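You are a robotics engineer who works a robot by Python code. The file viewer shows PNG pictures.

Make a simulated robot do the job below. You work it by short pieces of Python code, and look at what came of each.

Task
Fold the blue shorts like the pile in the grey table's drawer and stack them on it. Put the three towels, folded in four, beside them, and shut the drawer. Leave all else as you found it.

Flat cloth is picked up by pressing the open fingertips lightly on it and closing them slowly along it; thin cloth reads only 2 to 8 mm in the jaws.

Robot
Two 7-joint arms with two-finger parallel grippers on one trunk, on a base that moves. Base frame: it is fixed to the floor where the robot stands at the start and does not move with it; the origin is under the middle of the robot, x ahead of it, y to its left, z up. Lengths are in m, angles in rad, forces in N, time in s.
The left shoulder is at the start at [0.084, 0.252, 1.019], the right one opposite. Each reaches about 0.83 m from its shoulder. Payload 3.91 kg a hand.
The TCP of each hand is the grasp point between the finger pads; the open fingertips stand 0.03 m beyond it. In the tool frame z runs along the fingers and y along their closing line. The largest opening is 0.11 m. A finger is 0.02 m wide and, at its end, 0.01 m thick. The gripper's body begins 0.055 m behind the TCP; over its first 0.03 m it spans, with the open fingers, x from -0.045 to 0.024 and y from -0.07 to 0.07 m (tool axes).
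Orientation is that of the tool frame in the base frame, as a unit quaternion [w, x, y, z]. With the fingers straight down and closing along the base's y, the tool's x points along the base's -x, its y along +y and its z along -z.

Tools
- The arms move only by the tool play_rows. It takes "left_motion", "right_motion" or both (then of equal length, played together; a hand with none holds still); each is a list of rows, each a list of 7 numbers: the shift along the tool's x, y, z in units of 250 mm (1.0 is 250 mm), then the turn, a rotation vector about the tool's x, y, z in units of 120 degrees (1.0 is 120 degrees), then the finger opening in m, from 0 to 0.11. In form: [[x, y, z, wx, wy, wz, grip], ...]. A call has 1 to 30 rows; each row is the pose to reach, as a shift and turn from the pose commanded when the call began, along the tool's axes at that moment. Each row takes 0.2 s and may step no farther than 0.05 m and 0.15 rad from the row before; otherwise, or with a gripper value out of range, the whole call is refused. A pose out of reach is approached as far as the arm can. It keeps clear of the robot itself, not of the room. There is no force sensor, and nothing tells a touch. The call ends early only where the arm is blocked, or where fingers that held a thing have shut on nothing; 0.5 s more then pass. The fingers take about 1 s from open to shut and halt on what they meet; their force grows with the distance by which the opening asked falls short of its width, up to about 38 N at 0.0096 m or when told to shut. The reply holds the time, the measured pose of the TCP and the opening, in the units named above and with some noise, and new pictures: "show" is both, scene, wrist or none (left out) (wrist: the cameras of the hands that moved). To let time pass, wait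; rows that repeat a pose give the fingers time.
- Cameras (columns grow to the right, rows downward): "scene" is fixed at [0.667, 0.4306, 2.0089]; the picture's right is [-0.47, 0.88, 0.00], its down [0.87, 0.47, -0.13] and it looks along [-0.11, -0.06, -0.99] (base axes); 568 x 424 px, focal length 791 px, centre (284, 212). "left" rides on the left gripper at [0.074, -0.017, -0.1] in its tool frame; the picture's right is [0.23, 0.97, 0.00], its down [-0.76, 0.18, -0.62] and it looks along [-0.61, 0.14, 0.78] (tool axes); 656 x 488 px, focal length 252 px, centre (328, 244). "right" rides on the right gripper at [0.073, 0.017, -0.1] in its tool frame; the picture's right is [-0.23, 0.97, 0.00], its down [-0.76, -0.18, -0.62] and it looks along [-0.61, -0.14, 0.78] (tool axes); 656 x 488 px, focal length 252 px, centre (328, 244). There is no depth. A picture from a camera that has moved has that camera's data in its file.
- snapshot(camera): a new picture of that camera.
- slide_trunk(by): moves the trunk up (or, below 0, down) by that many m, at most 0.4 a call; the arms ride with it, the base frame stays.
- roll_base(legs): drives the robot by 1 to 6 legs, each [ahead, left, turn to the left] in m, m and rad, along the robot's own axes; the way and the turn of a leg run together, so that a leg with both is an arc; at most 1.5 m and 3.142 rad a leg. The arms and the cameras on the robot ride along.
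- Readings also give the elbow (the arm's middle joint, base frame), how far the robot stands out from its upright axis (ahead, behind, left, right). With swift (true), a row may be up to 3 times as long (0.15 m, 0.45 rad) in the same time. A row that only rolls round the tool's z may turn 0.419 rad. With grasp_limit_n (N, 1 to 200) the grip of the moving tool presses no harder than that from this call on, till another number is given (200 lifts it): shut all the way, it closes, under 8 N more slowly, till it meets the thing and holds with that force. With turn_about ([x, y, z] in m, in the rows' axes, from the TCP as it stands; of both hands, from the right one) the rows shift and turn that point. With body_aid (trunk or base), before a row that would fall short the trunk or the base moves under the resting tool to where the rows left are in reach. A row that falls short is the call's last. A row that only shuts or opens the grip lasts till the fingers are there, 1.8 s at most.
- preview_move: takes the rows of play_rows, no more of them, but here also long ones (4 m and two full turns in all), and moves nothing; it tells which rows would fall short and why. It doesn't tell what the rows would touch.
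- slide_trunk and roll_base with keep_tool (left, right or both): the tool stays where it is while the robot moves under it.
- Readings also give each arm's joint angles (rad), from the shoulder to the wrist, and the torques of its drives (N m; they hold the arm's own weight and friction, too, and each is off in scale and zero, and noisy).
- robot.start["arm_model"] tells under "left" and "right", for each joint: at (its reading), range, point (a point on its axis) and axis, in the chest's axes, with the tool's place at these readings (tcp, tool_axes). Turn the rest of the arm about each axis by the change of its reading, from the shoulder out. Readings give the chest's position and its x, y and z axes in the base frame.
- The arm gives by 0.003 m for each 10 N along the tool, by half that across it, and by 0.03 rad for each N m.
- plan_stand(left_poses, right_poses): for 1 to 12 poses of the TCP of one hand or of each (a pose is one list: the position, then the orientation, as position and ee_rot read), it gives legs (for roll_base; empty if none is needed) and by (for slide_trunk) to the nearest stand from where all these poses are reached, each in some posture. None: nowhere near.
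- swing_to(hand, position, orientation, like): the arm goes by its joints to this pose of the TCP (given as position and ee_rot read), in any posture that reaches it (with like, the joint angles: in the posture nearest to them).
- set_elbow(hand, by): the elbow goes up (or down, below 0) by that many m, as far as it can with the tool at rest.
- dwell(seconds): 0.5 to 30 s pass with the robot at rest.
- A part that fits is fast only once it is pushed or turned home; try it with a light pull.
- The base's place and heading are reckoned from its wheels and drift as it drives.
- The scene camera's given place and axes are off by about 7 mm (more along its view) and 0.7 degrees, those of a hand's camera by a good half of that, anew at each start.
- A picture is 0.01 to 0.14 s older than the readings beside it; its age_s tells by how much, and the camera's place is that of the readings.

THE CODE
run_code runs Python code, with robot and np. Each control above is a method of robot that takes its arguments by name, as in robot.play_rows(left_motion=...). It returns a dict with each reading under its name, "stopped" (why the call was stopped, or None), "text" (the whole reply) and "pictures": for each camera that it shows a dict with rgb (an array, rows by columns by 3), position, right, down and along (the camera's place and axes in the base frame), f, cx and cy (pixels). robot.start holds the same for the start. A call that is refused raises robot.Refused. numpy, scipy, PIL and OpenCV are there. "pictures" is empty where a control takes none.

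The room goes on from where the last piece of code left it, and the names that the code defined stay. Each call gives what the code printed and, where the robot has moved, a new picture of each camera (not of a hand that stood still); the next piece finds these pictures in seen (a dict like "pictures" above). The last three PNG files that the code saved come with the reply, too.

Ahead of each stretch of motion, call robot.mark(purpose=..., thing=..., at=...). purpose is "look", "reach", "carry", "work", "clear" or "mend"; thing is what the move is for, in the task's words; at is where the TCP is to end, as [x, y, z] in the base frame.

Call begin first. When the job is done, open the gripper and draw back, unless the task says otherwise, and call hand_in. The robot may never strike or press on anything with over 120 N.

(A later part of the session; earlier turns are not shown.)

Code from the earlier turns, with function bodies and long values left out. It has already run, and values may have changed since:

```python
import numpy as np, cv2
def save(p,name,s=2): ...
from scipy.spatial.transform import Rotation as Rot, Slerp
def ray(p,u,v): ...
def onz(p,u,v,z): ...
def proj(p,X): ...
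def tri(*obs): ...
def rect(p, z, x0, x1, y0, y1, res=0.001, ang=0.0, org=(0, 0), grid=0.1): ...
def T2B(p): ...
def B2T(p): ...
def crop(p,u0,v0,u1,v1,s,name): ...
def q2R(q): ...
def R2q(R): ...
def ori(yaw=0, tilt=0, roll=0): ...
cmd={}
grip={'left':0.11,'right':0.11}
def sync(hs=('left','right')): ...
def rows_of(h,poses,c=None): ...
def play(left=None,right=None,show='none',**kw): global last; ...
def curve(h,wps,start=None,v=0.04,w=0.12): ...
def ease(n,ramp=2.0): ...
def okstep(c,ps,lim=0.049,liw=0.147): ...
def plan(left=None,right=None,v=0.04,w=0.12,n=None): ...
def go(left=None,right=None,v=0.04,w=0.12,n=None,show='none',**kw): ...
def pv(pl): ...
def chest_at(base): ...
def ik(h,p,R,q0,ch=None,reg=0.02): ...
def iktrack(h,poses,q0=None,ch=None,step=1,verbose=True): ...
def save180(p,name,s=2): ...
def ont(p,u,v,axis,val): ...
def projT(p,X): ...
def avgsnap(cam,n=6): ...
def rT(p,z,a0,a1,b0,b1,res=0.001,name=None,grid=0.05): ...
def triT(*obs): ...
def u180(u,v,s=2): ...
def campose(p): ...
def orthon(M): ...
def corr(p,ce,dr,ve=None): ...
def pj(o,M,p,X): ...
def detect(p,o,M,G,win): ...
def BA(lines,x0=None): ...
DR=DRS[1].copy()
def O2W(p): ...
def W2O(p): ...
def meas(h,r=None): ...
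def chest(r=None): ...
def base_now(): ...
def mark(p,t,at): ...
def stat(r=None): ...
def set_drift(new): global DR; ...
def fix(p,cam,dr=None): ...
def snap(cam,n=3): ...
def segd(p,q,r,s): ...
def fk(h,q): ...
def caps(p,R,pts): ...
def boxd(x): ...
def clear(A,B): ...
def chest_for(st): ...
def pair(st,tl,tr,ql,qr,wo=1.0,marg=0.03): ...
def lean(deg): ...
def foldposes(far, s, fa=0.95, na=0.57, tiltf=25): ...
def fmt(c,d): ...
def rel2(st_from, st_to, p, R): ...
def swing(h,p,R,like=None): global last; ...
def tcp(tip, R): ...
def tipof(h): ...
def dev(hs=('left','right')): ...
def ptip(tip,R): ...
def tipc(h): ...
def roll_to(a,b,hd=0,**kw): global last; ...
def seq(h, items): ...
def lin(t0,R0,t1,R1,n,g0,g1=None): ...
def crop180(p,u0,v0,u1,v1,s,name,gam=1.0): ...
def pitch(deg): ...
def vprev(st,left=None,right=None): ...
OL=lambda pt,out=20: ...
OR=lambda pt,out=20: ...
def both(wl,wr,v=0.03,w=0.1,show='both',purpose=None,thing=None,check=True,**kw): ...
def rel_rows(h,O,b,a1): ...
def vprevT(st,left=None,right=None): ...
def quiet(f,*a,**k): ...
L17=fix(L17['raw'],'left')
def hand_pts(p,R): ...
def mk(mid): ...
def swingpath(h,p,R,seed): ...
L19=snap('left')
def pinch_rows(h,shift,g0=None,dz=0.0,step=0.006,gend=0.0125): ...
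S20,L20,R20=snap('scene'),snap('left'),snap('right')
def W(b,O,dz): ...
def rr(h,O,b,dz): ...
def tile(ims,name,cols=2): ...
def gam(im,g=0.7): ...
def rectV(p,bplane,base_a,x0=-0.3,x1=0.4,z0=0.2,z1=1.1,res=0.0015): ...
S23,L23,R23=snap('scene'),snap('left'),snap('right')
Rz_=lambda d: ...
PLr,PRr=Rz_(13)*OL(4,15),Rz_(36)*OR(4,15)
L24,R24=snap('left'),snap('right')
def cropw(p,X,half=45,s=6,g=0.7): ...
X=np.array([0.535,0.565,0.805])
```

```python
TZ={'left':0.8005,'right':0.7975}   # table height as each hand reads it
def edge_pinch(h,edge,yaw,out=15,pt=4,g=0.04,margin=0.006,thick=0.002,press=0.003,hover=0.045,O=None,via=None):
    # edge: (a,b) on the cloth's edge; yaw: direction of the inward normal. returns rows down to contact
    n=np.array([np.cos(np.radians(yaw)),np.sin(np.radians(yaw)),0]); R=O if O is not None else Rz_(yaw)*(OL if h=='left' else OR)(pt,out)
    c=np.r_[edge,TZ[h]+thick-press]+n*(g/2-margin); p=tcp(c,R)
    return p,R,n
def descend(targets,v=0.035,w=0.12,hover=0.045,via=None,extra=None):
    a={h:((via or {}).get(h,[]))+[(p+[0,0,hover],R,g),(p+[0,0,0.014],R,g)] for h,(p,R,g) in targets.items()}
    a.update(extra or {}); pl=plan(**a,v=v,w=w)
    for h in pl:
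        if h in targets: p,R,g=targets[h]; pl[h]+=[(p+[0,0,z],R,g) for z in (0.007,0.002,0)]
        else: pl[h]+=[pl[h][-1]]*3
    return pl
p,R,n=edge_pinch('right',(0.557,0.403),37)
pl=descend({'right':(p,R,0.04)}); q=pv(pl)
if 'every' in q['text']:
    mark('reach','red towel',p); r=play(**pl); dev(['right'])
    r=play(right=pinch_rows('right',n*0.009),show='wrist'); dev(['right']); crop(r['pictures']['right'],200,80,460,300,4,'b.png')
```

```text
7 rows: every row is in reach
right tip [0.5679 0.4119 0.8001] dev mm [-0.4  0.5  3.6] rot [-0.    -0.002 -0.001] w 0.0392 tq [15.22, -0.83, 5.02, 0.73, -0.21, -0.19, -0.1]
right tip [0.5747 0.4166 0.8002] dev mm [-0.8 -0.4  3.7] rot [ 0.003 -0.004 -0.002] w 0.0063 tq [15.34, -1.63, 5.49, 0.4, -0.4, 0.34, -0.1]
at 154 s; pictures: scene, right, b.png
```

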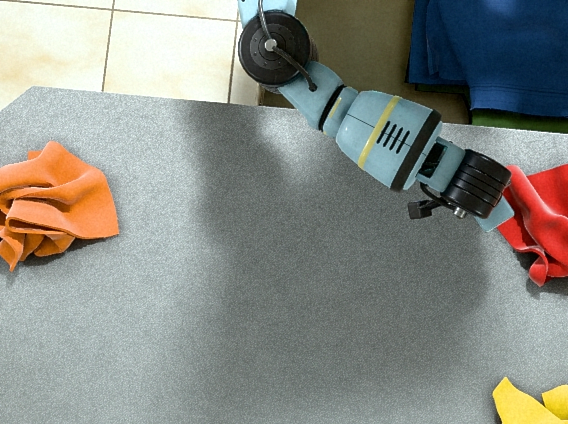

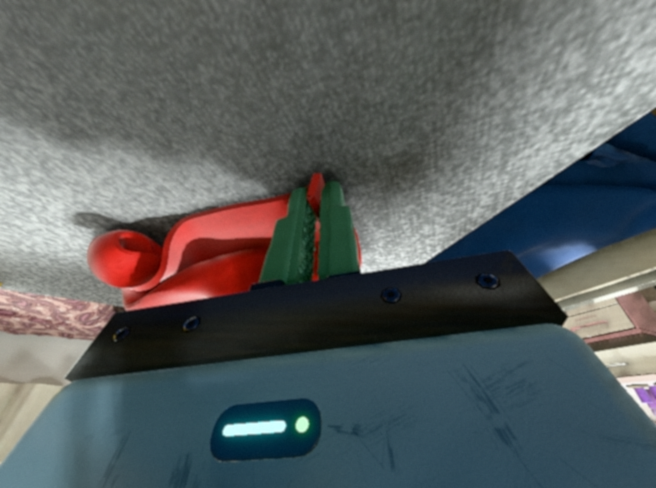

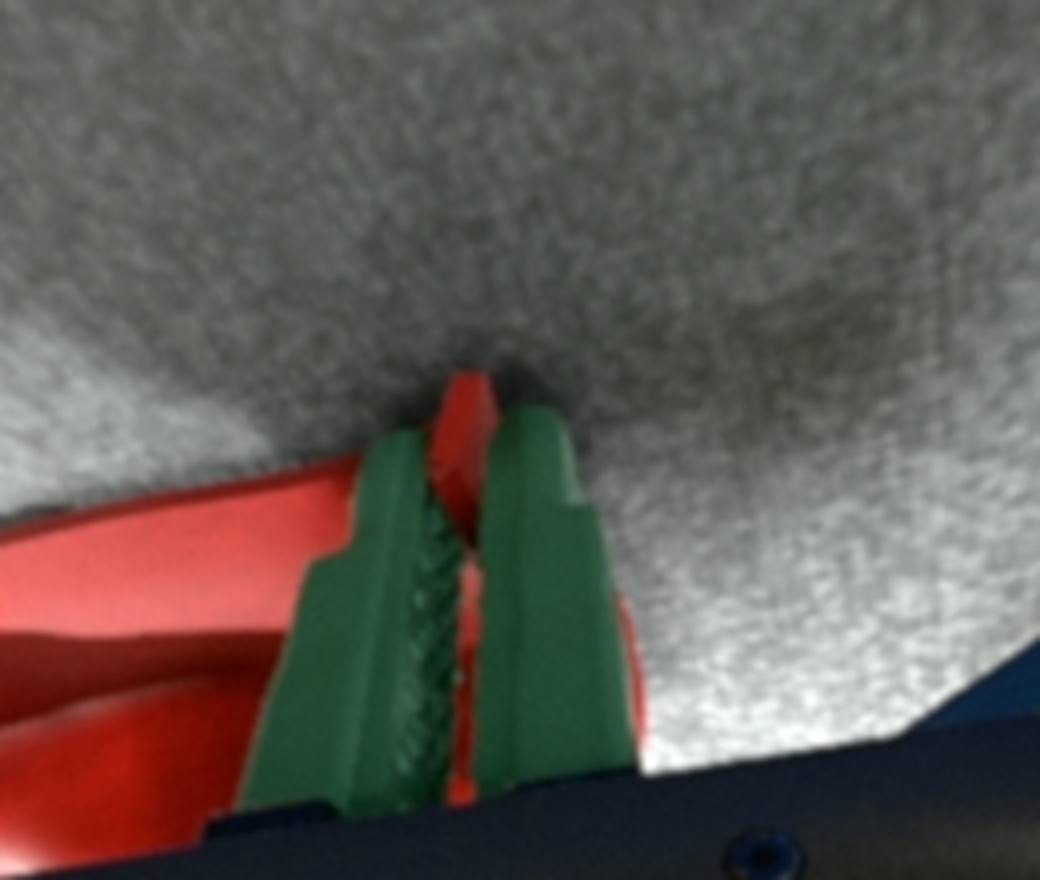

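```python
r=both([((0.53,0.47,0.90),OL(4,15))],[((0.57,0.37,0.825),Rz_(28)*OR(4,15)),((0.555,0.10,0.83),OR(4,15))],v=0.03,purpose='work',thing='red towel'); dev(['right'])
S25,L25=snap('scene'),snap('left')
tile([gam(rT(p,0.802,0.45,0.85,0.05,0.65,0.0008)) for p in (S25,L25)],'a.png',1); save(L25,'b.png',1.7)
```

```text
13 rows: every row is in reach
right tip [0.5548 0.0996 0.8283] dev mm [-0.2 -0.4  0.4] rot [ 0.    -0.002  0.004] w 0.0059 tq [14.44, 1.11, 8.92, 0.06, -0.18, 0.15, -0.21]
at 157 s; pictures: scene, right, left, a.png, b.png
```

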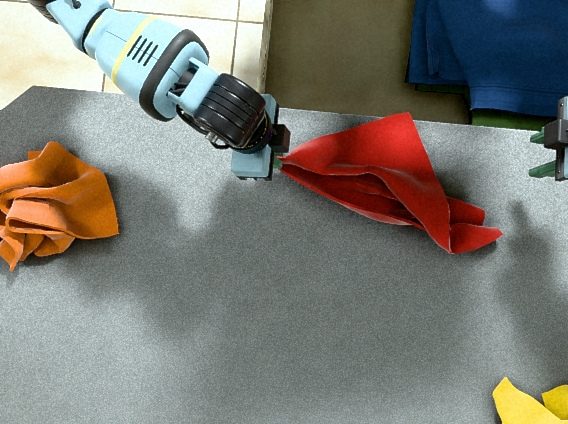

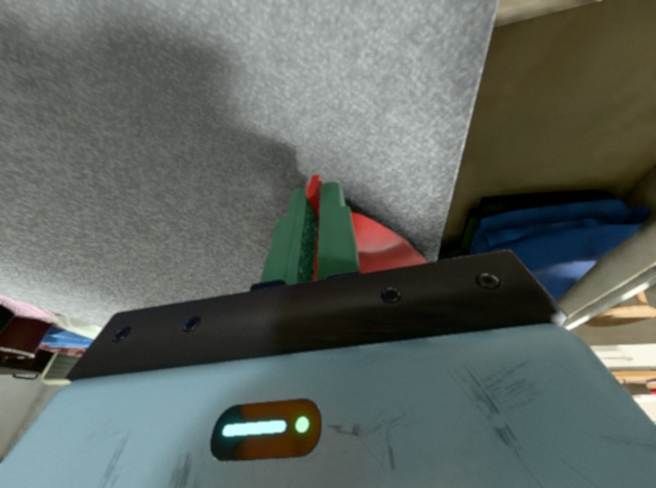

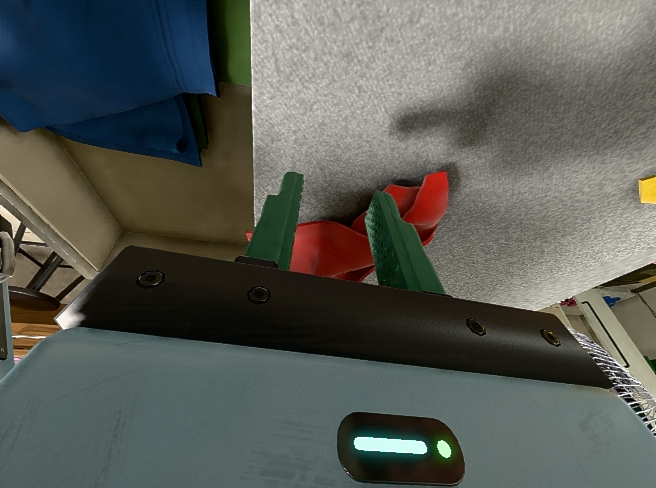

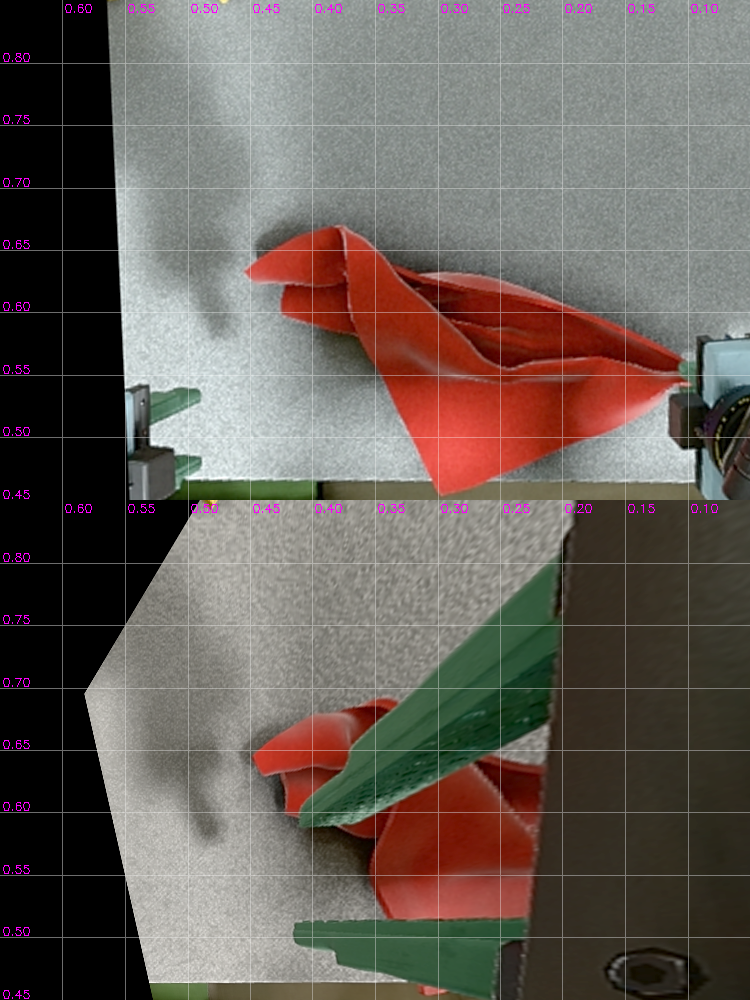

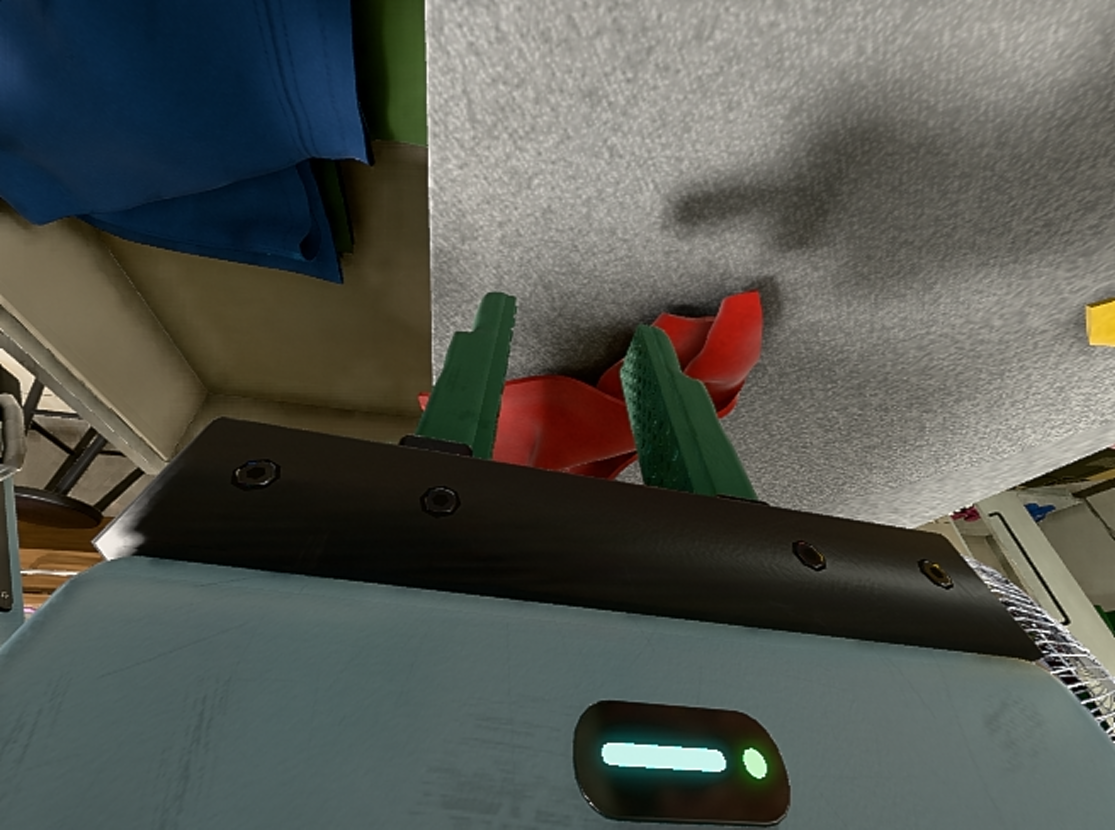

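```python
r=both([((0.495,0.275,0.87),Rz_(25)*OL(4,15))],[((0.625,0.075,0.83),Rz_(15)*OR(4,15))],v=0.035,purpose='reach',thing='red towel')
S26,L26=snap('scene'),snap('left')
tile([gam(rT(p,0.802,0.43,0.72,0.03,0.48,0.0005,grid=0.02)) for p in (S26,L26)],'a.png',1)
```

```text
8 rows: every row is in reach
at 159 s; pictures: scene, right, left, a.png
```

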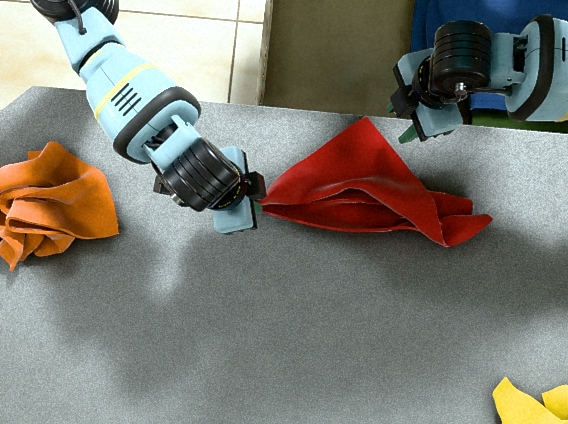

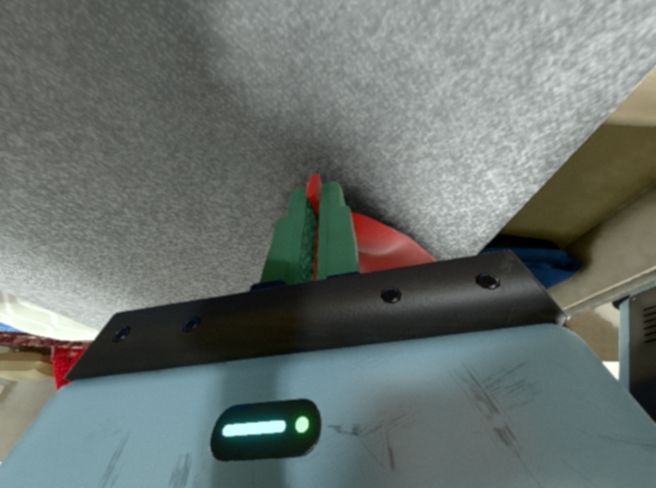

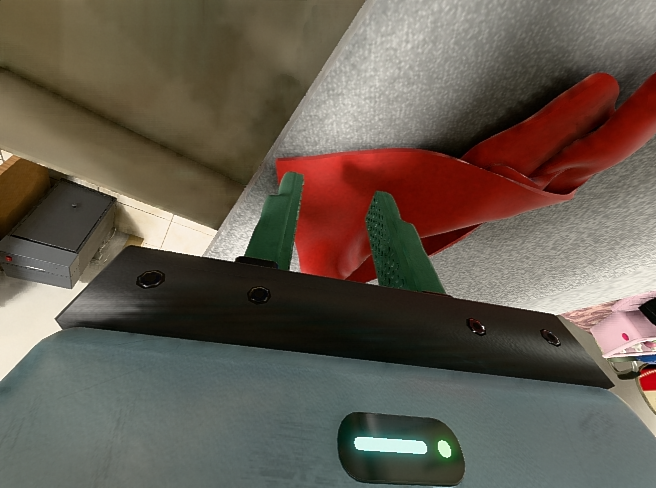

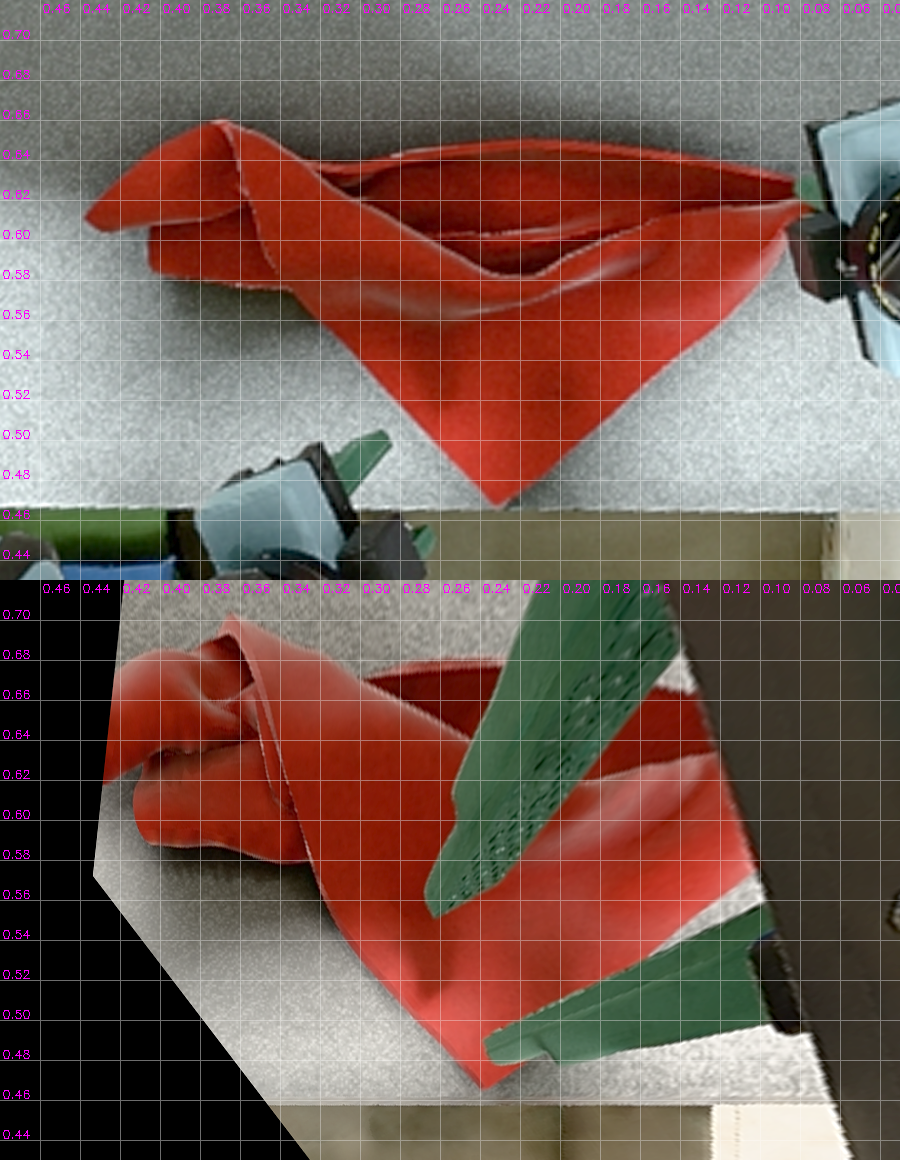

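```python
p,R,n=edge_pinch('left',(0.481,0.219),41)
pl=descend({'left':(p,R,0.04)},hover=0.035); q=pv(pl)
if 'every' in q['text']:
    mark('reach','red towel',p); r=play(**pl); dev(['left'])
    r=play(left=pinch_rows('left',n*0.009),show='wrist'); dev(['left']); crop(r['pictures']['left'],200,80,460,300,4,'b.png')
    print(np.linalg.norm(tipc('left')-tipc('right')))
```

```text
8 rows: every row is in reach
left tip [0.4915 0.2281 0.8041] dev mm [-0.3  0.   4.6] rot [-0.005 -0.007  0.001] w 0.0389 tq [13.58, -1.62, 4.51, -1.32, 0.2, -0.08, 0.11]
left tip [0.4988 0.2343 0.8049] dev mm [0.3 0.1 5.4] rot [ 0.    -0.005  0.006] w 0.0063 tq [12.22, -1.5, 3.98, -0.74, 0.4, 0.11, 0.18]
0.2053194073872511
at 162 s; pictures: scene, left, b.png
```

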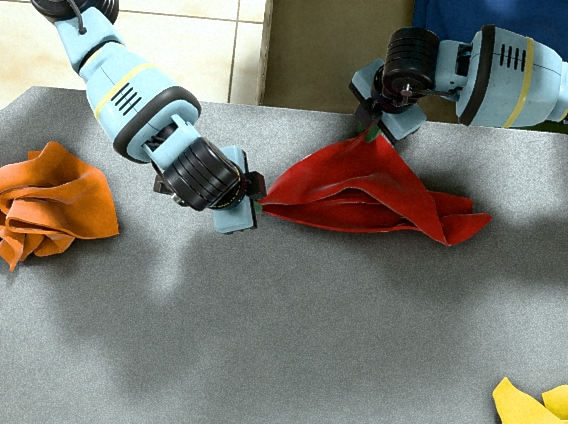

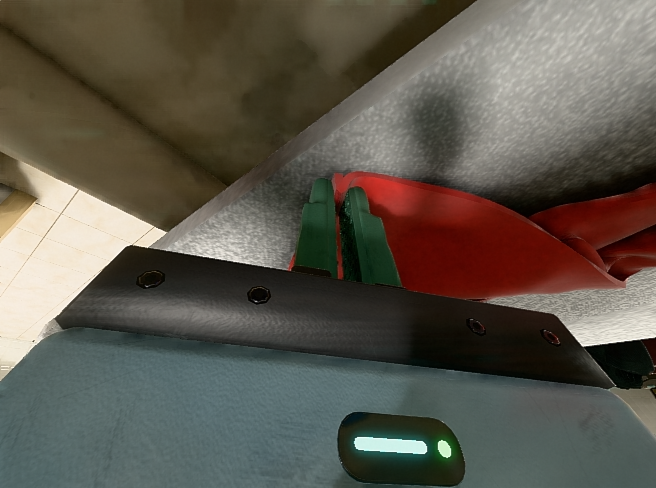

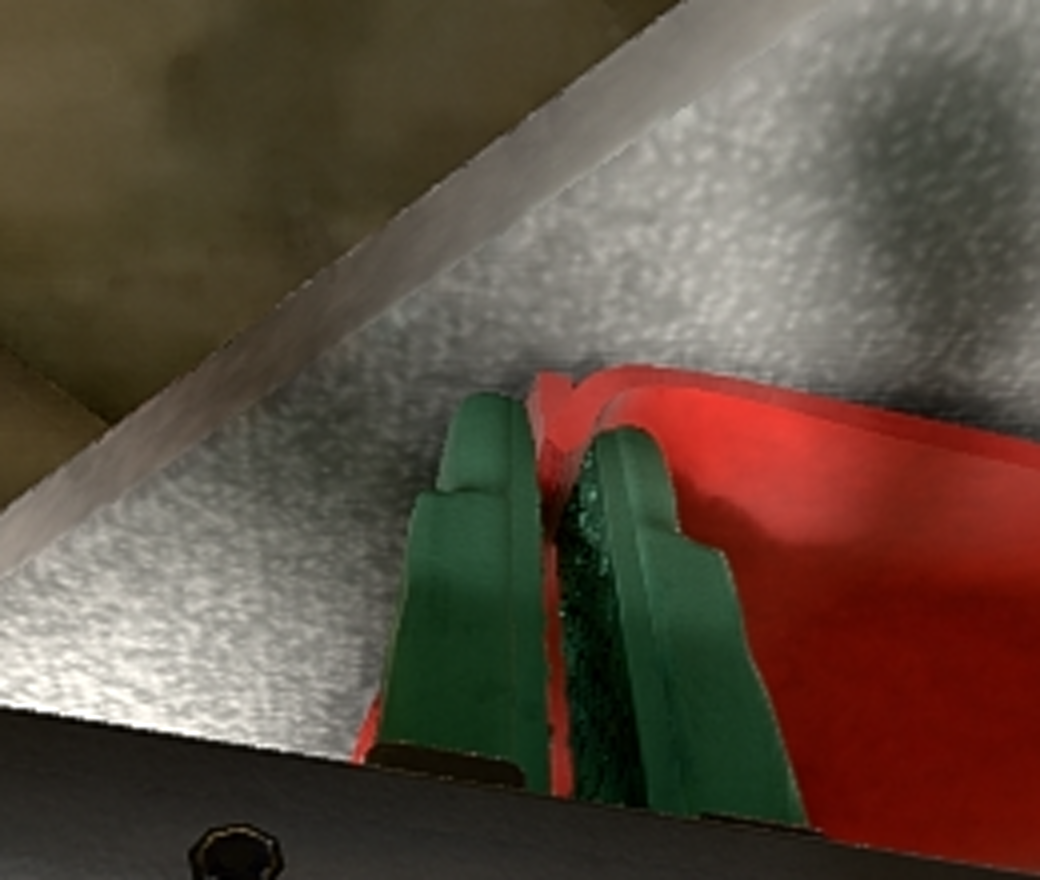

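```python
def pairpose(c,yaw,span,pt=4,out=15,dz=0.003):
    # c: middle between the two grips; returns (left, right) tips with orientations
    e=np.array([-np.sin(np.radians(yaw)),np.cos(np.radians(yaw)),0])*span/2; c=np.array(c,float)
    return (c+e+[0,0,dz],Rz_(yaw)*OL(pt,out)),(c-e,Rz_(yaw)*OR(pt,out))
def pairmove(ws,**kw):
    ps=[pairpose(*w) for w in ws]; return both([p[0] for p in ps],[p[1] for p in ps],**kw)
r=pairmove([((0.565,0.16,0.87),33,0.203,6),((0.60,0.21,1.03),14,0.203,10),((0.66,0.25,1.17),0,0.205,15)],v=0.035,purpose='work',thing='red towel'); dev()
```

```text
14 rows: every row is in reach
left tip [0.6593 0.3526 1.1712] dev mm [-0.7  0.1  0.2] rot [-0.002  0.001  0.001] w 0.0041 tq [19.64, -0.18, 4.35, -1.06, 0.0, 0.21, 0.11]
right tip [0.6593 0.1481 1.1686] dev mm [-0.8  0.6  0.6] rot [-0.003 -0.003  0.002] w 0.0059 tq [16.88, 0.34, 6.11, -0.49, -0.25, 0.33, -0.1]
at 166 s; pictures: scene, right, left
```

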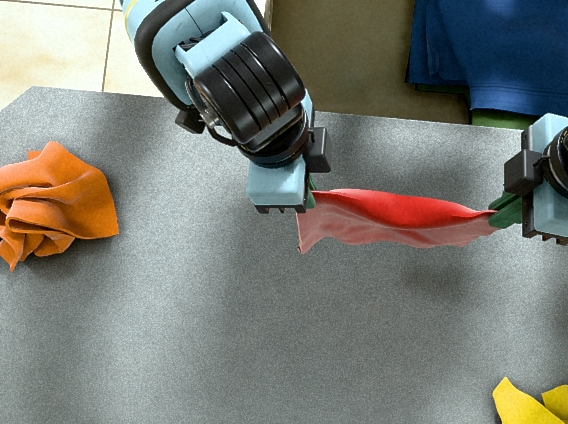

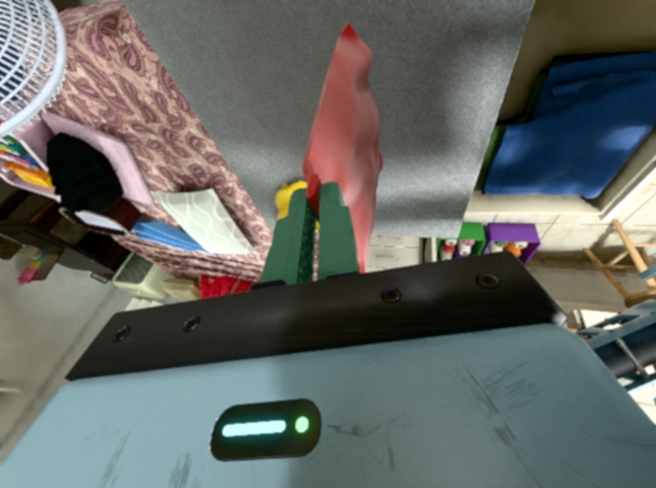

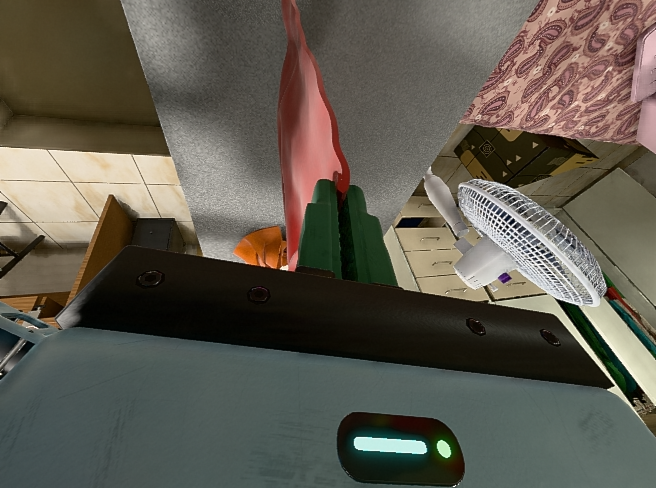

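```python
S27,R27,L27=snap('scene'),snap('right'),snap('left')
X,e=triT((R27,349,24),(S27,301,254)); print(X,e,ont(S27,462,247,2,X[2]))
crop(S27,280,170,520,270,5,'a.png')
```

```text
[0.6927 0.1499 0.8311] [0.0012, 0.0012] [0.6617 0.3883 0.8311]
at 170 s; pictures: a.png
```

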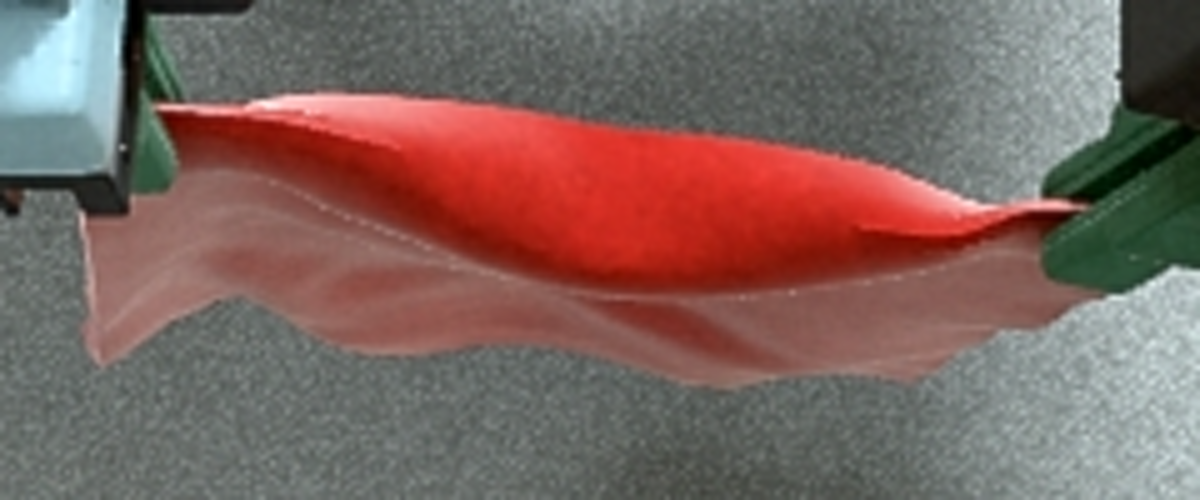

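```python
r=pairmove([((0.735,0.25,1.148),0,0.209,25),((0.63,0.25,1.05),0,0.209,22),((0.465,0.25,0.955),0,0.209,15)],v=0.032,purpose='work',thing='red towel'); dev()
S28=snap('scene'); rT(S28,0.80,0.42,0.85,0.03,0.50,0.0005,'a.png',grid=0.02)
```

```text
15 rows: every row is in reach
left tip [0.465 0.355 0.956] dev mm [0.  0.5 0. ] rot [-0.001 -0.001 -0.001] w 0.0041 tq [14.44, -1.33, 6.08, -4.22, -0.07, 0.07, 0.21]
right tip [0.4645 0.1454 0.9536] dev mm [-0.6 -0.2  0.6] rot [ 0.003 -0.002  0.003] w 0.0059 tq [12.09, -1.23, 6.95, -2.54, -0.27, 0.14, -0.03]
at 174 s; pictures: scene, right, left, a.png
```

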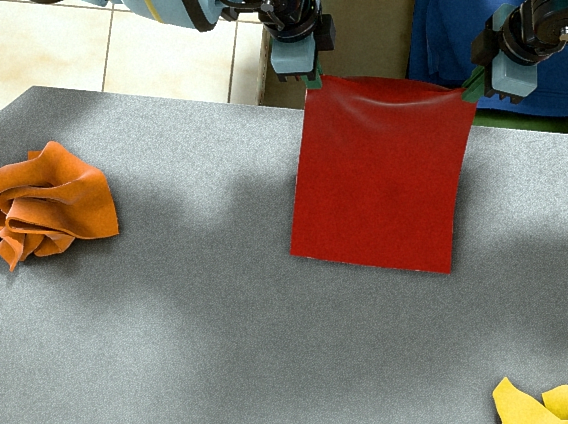

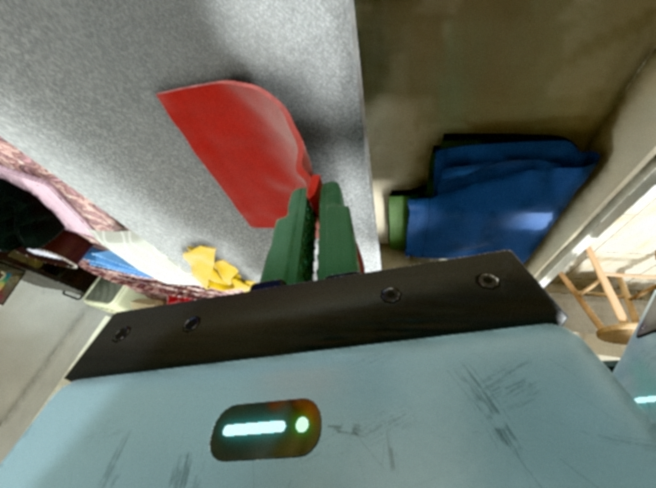

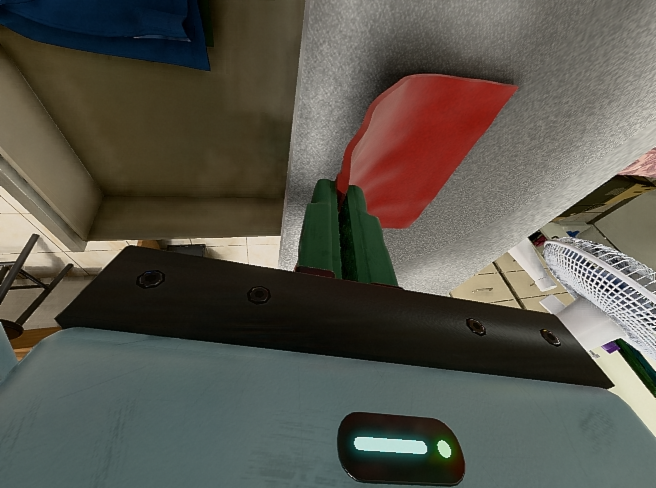

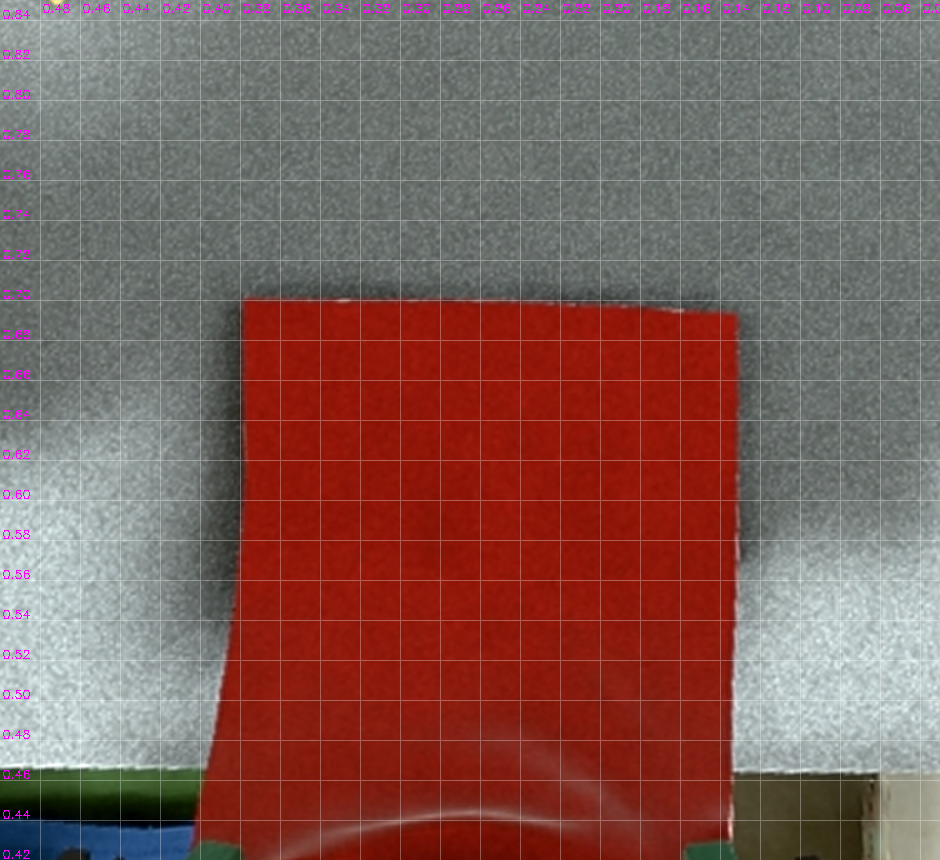

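```python
r=pairmove([((0.528,0.2545,0.938),-1,0.208,0),((0.60,0.2545,0.878),-1,0.208,-10),((0.662,0.2545,0.822),-1.5,0.208,-20)],v=0.026,purpose='work',thing='red towel'); dev()
S29=snap('scene'); rT(S29,0.805,0.42,0.85,0.03,0.50,0.0005,'a.png',grid=0.02)
```

```text
12 rows: every row is in reach
left tip [0.6647 0.3586 0.8235] dev mm [-0.   0.2  0.5] rot [-0.     0.001  0.004] w 0.0041 tq [23.41, -0.69, 4.1, 0.41, 0.19, -0.27, 0.33]
right tip [0.6583 0.1516 0.8219] dev mm [-0.9  1.1  1.9] rot [-0.001  0.     0.006] w 0.0059 tq [20.28, -0.19, 6.39, 1.29, 0.19, -0.11, -0.03]
at 176 s; pictures: scene, right, left, a.png
```

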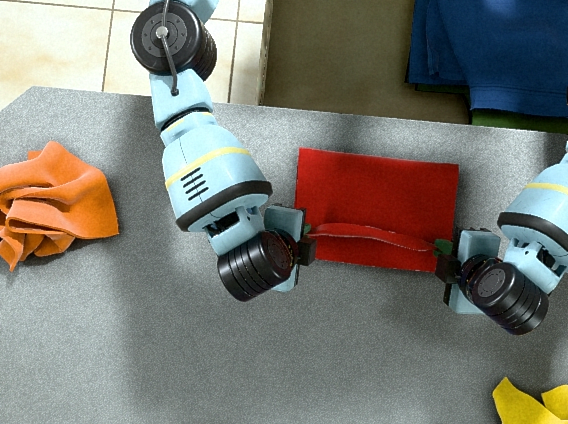

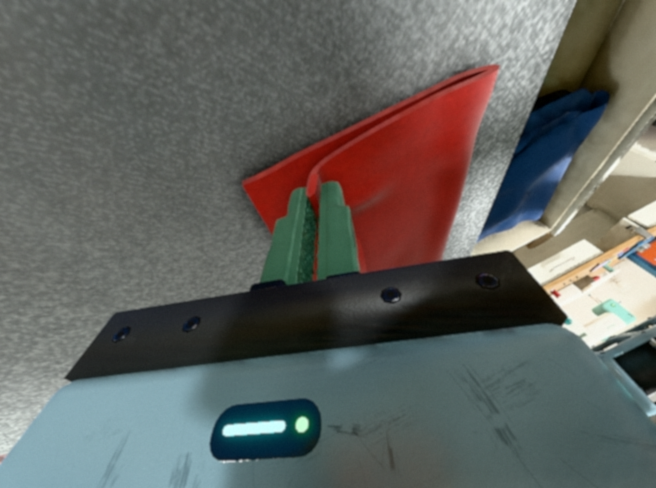

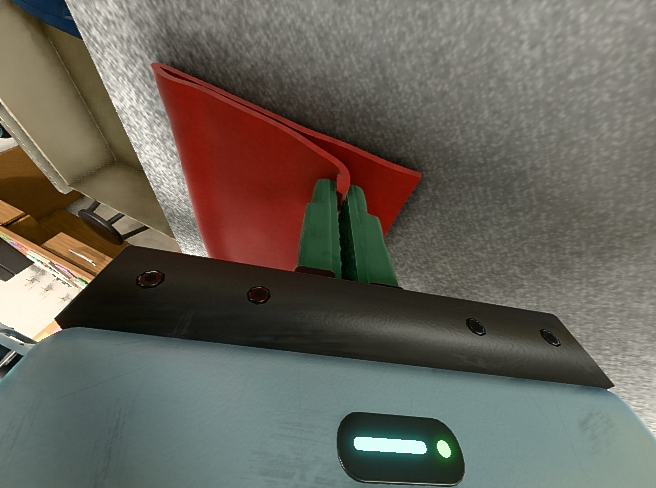

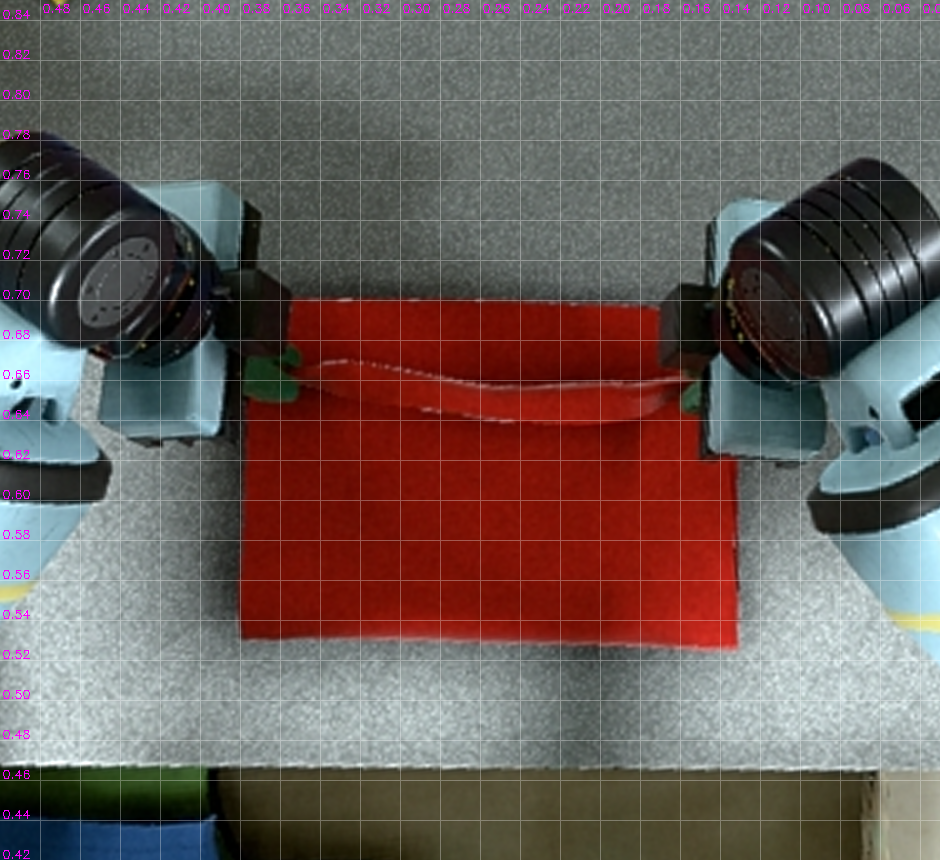

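```python
def pair_rows(ws):
    # ws: list of (c,yaw,span,pitch,grip,nrows)
    out={'left':[],'right':[]}; cur={h:(tipc(h),cmd[h][1],grip[h]) for h in out}
    for c,yaw,span,pt,g,n in ws:
        for h,(t,R) in zip(('left','right'),pairpose(c,yaw,span,pt)):
            out[h]+=seq(h,lin(cur[h][0],cur[h][1],t,R,n,g)); cur[h]=(t,R,g)
    return out
def runpl(pl,purpose,thing,show='none',**kw):
    q=pv(pl)
    if 'every' not in q['text']: return None
    mark(purpose,thing,list(pl.values())[0][-1][0]); return play(**pl,show=show,**kw)
pl=pair_rows([((0.664,0.2545,0.816),-1.5,0.208,-18,0,1),((0.666,0.2545,0.814),-1.5,0.208,-16,0.022,2),((0.722,0.2545,0.812),-1.5,0.208,6,0.022,5),((0.725,0.2545,0.87),-1.5,0.215,10,0.03,3)])
r=runpl(pl,'clear','red towel')
S30,L30,R30=snap('scene'),snap('left'),snap('right'); rT(S30,0.805,0.42,0.85,0.03,0.50,0.0005,'a.png',grid=0.02)
```

```text
11 rows: every row is in reach
at 179 s; pictures: scene, right, left, a.png
```

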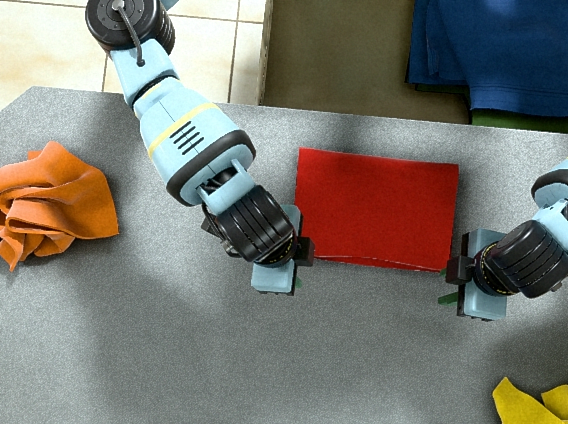

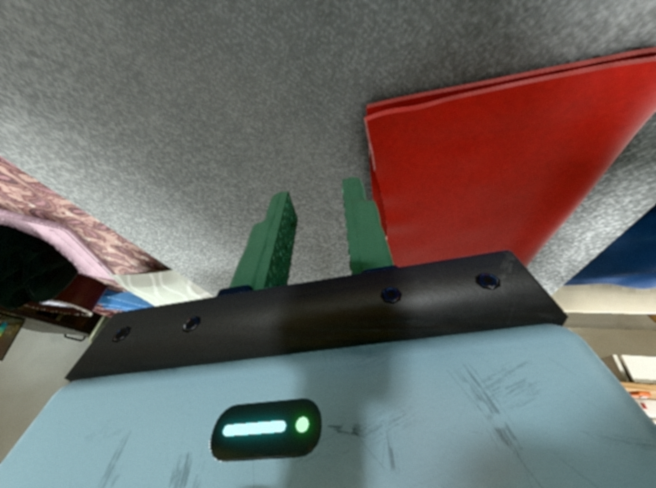

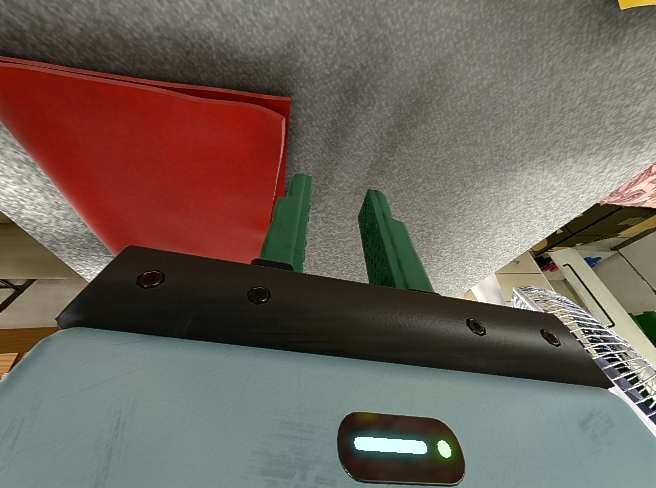

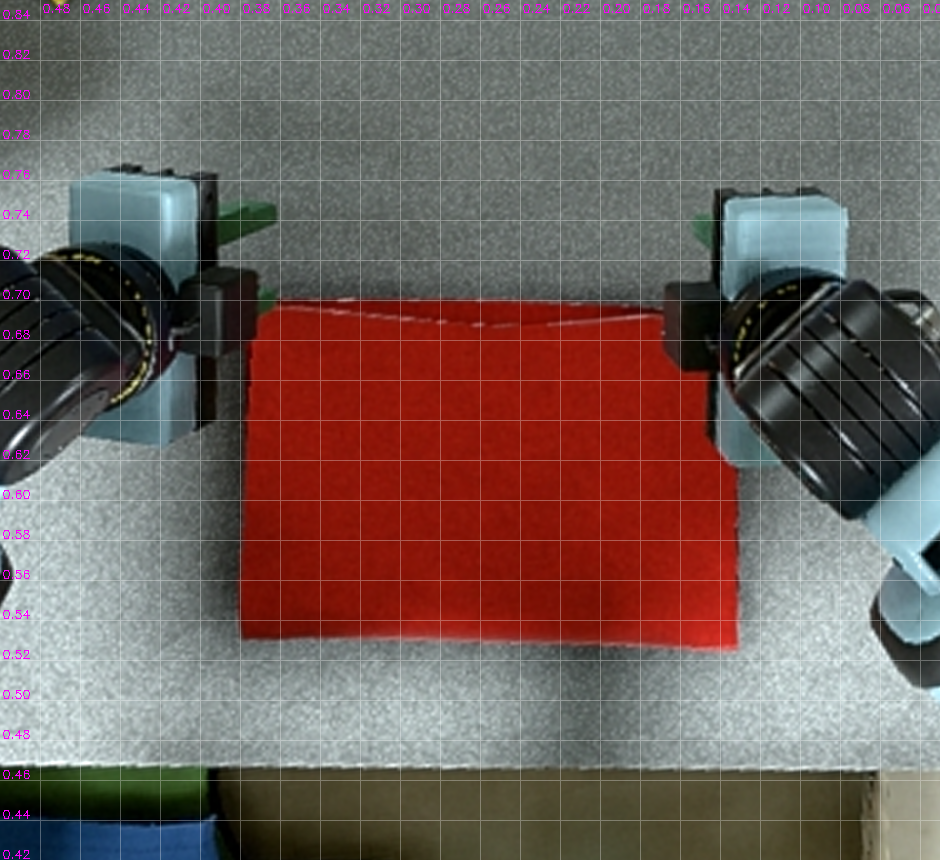

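```python
OS=lambda le,ti=10,yaw=0: Rz_(yaw)*lean(le)*ori(0,ti,0)
p,R,n=edge_pinch('right',(0.622,0.376),-91,g=0.045,thick=0.004,O=OS(-8,10,-1))
pl=descend({'right':(p,R,0.045)},via={'right':[((0.67,0.25,0.915),ori(42,12,0),0.045)]},extra={'left':[((0.74,0.50,0.95),ori(-50,25,0)),((0.75,0.60,0.97),ori(-20,35,0),0.04)]},w=0.13)
r=runpl(pl,'reach','red towel') if False else None
q=pv(pl)
if 'every' in q['text']:
    mark('reach','red towel',p); r=play(**pl); dev(['right'])
    r=play(right=pinch_rows('right',n*0.012),show='wrist'); dev(['right']); crop(r['pictures']['right'],200,80,460,300,4,'b.png')
```

```text
18 rows: right hand would fall short: row 13 (row 13: the arm would meet the robot's body; short by 0.01 m and 0.087 rad; another posture of the arm reaches the last pose; with body_aid the robot looks for a place from which the rows are in reach)
at 179 s; pictures: scene
```

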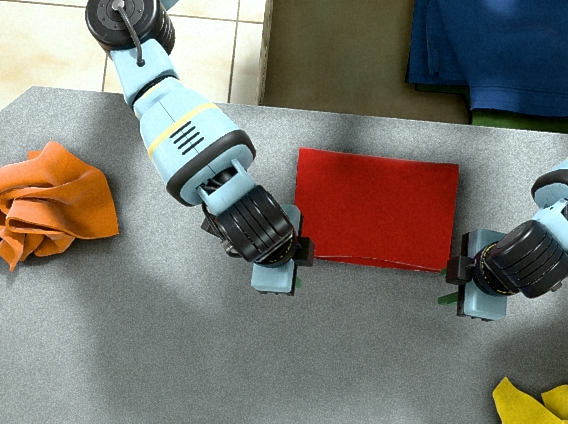

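```python
for ti in (10,18,25,32):
  for le in (-8,-5):
    p,R,n=edge_pinch('right',(0.622,0.376),-91,g=0.045,thick=0.004,O=OS(le,ti,-1))
    pl=descend({'right':(p,R,0.045)},via={'right':[((0.67,0.25,0.905),ori(42,15,0),0.045)]},extra={'left':[((0.74,0.50,0.95),ori(-50,25,0)),((0.75,0.60,0.97),ori(-20,35,0),0.04)]},w=0.13,hover=0.035)
    print(ti,le,quiet(pv,pl))
```

```text
10 -8 OK
10 -5 OK
18 -8 OK
18 -5 OK
25 -8 OK
25 -5 OK
32 -8 OK
32 -5 OK
at 179 s; pictures: scene
```

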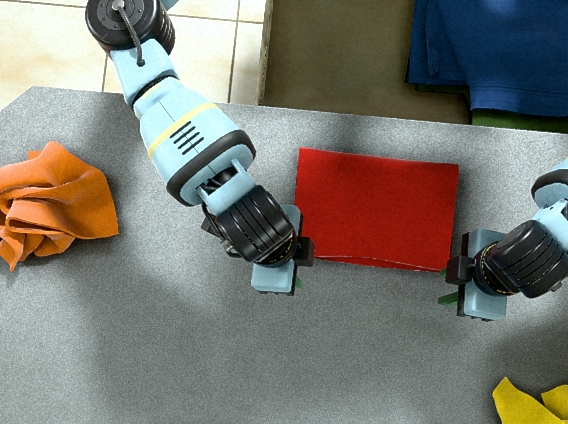

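```python
p,R,n=edge_pinch('right',(0.622,0.376),-91,g=0.045,thick=0.004,O=OS(-8,12,-1))
pl=descend({'right':(p,R,0.045)},via={'right':[((0.67,0.25,0.905),ori(42,15,0),0.045)]},extra={'left':[((0.74,0.50,0.95),ori(-50,25,0)),((0.75,0.60,0.97),ori(-20,35,0),0.04)]},w=0.13,hover=0.035)
q=pv(pl)
if 'every' in q['text']:
    mark('reach','red towel',p); r=play(**pl); dev(['right'])
    if not r['stopped']: r=play(right=pinch_rows('right',n*0.012),show='wrist'); dev(['right']); crop(r['pictures']['right'],200,80,460,300,4,'b.png')
```

```text
18 rows: every row is in reach
right tip [0.6212 0.3608 0.8022] dev mm [-0.7  1.3  3.7] rot [ 0.    -0.005 -0.002] w 0.0437 tq [14.22, 0.42, 5.55, 0.53, -0.22, -0.1, -0.07]
right tip [0.6213 0.3502 0.8025] dev mm [-0.4  2.7  4. ] rot [ 0.    -0.008 -0.003] w 0.0089 tq [13.97, 1.51, 4.88, -0.51, -0.17, -0.6, -0.06]
at 185 s; pictures: scene, right, left, b.png
```

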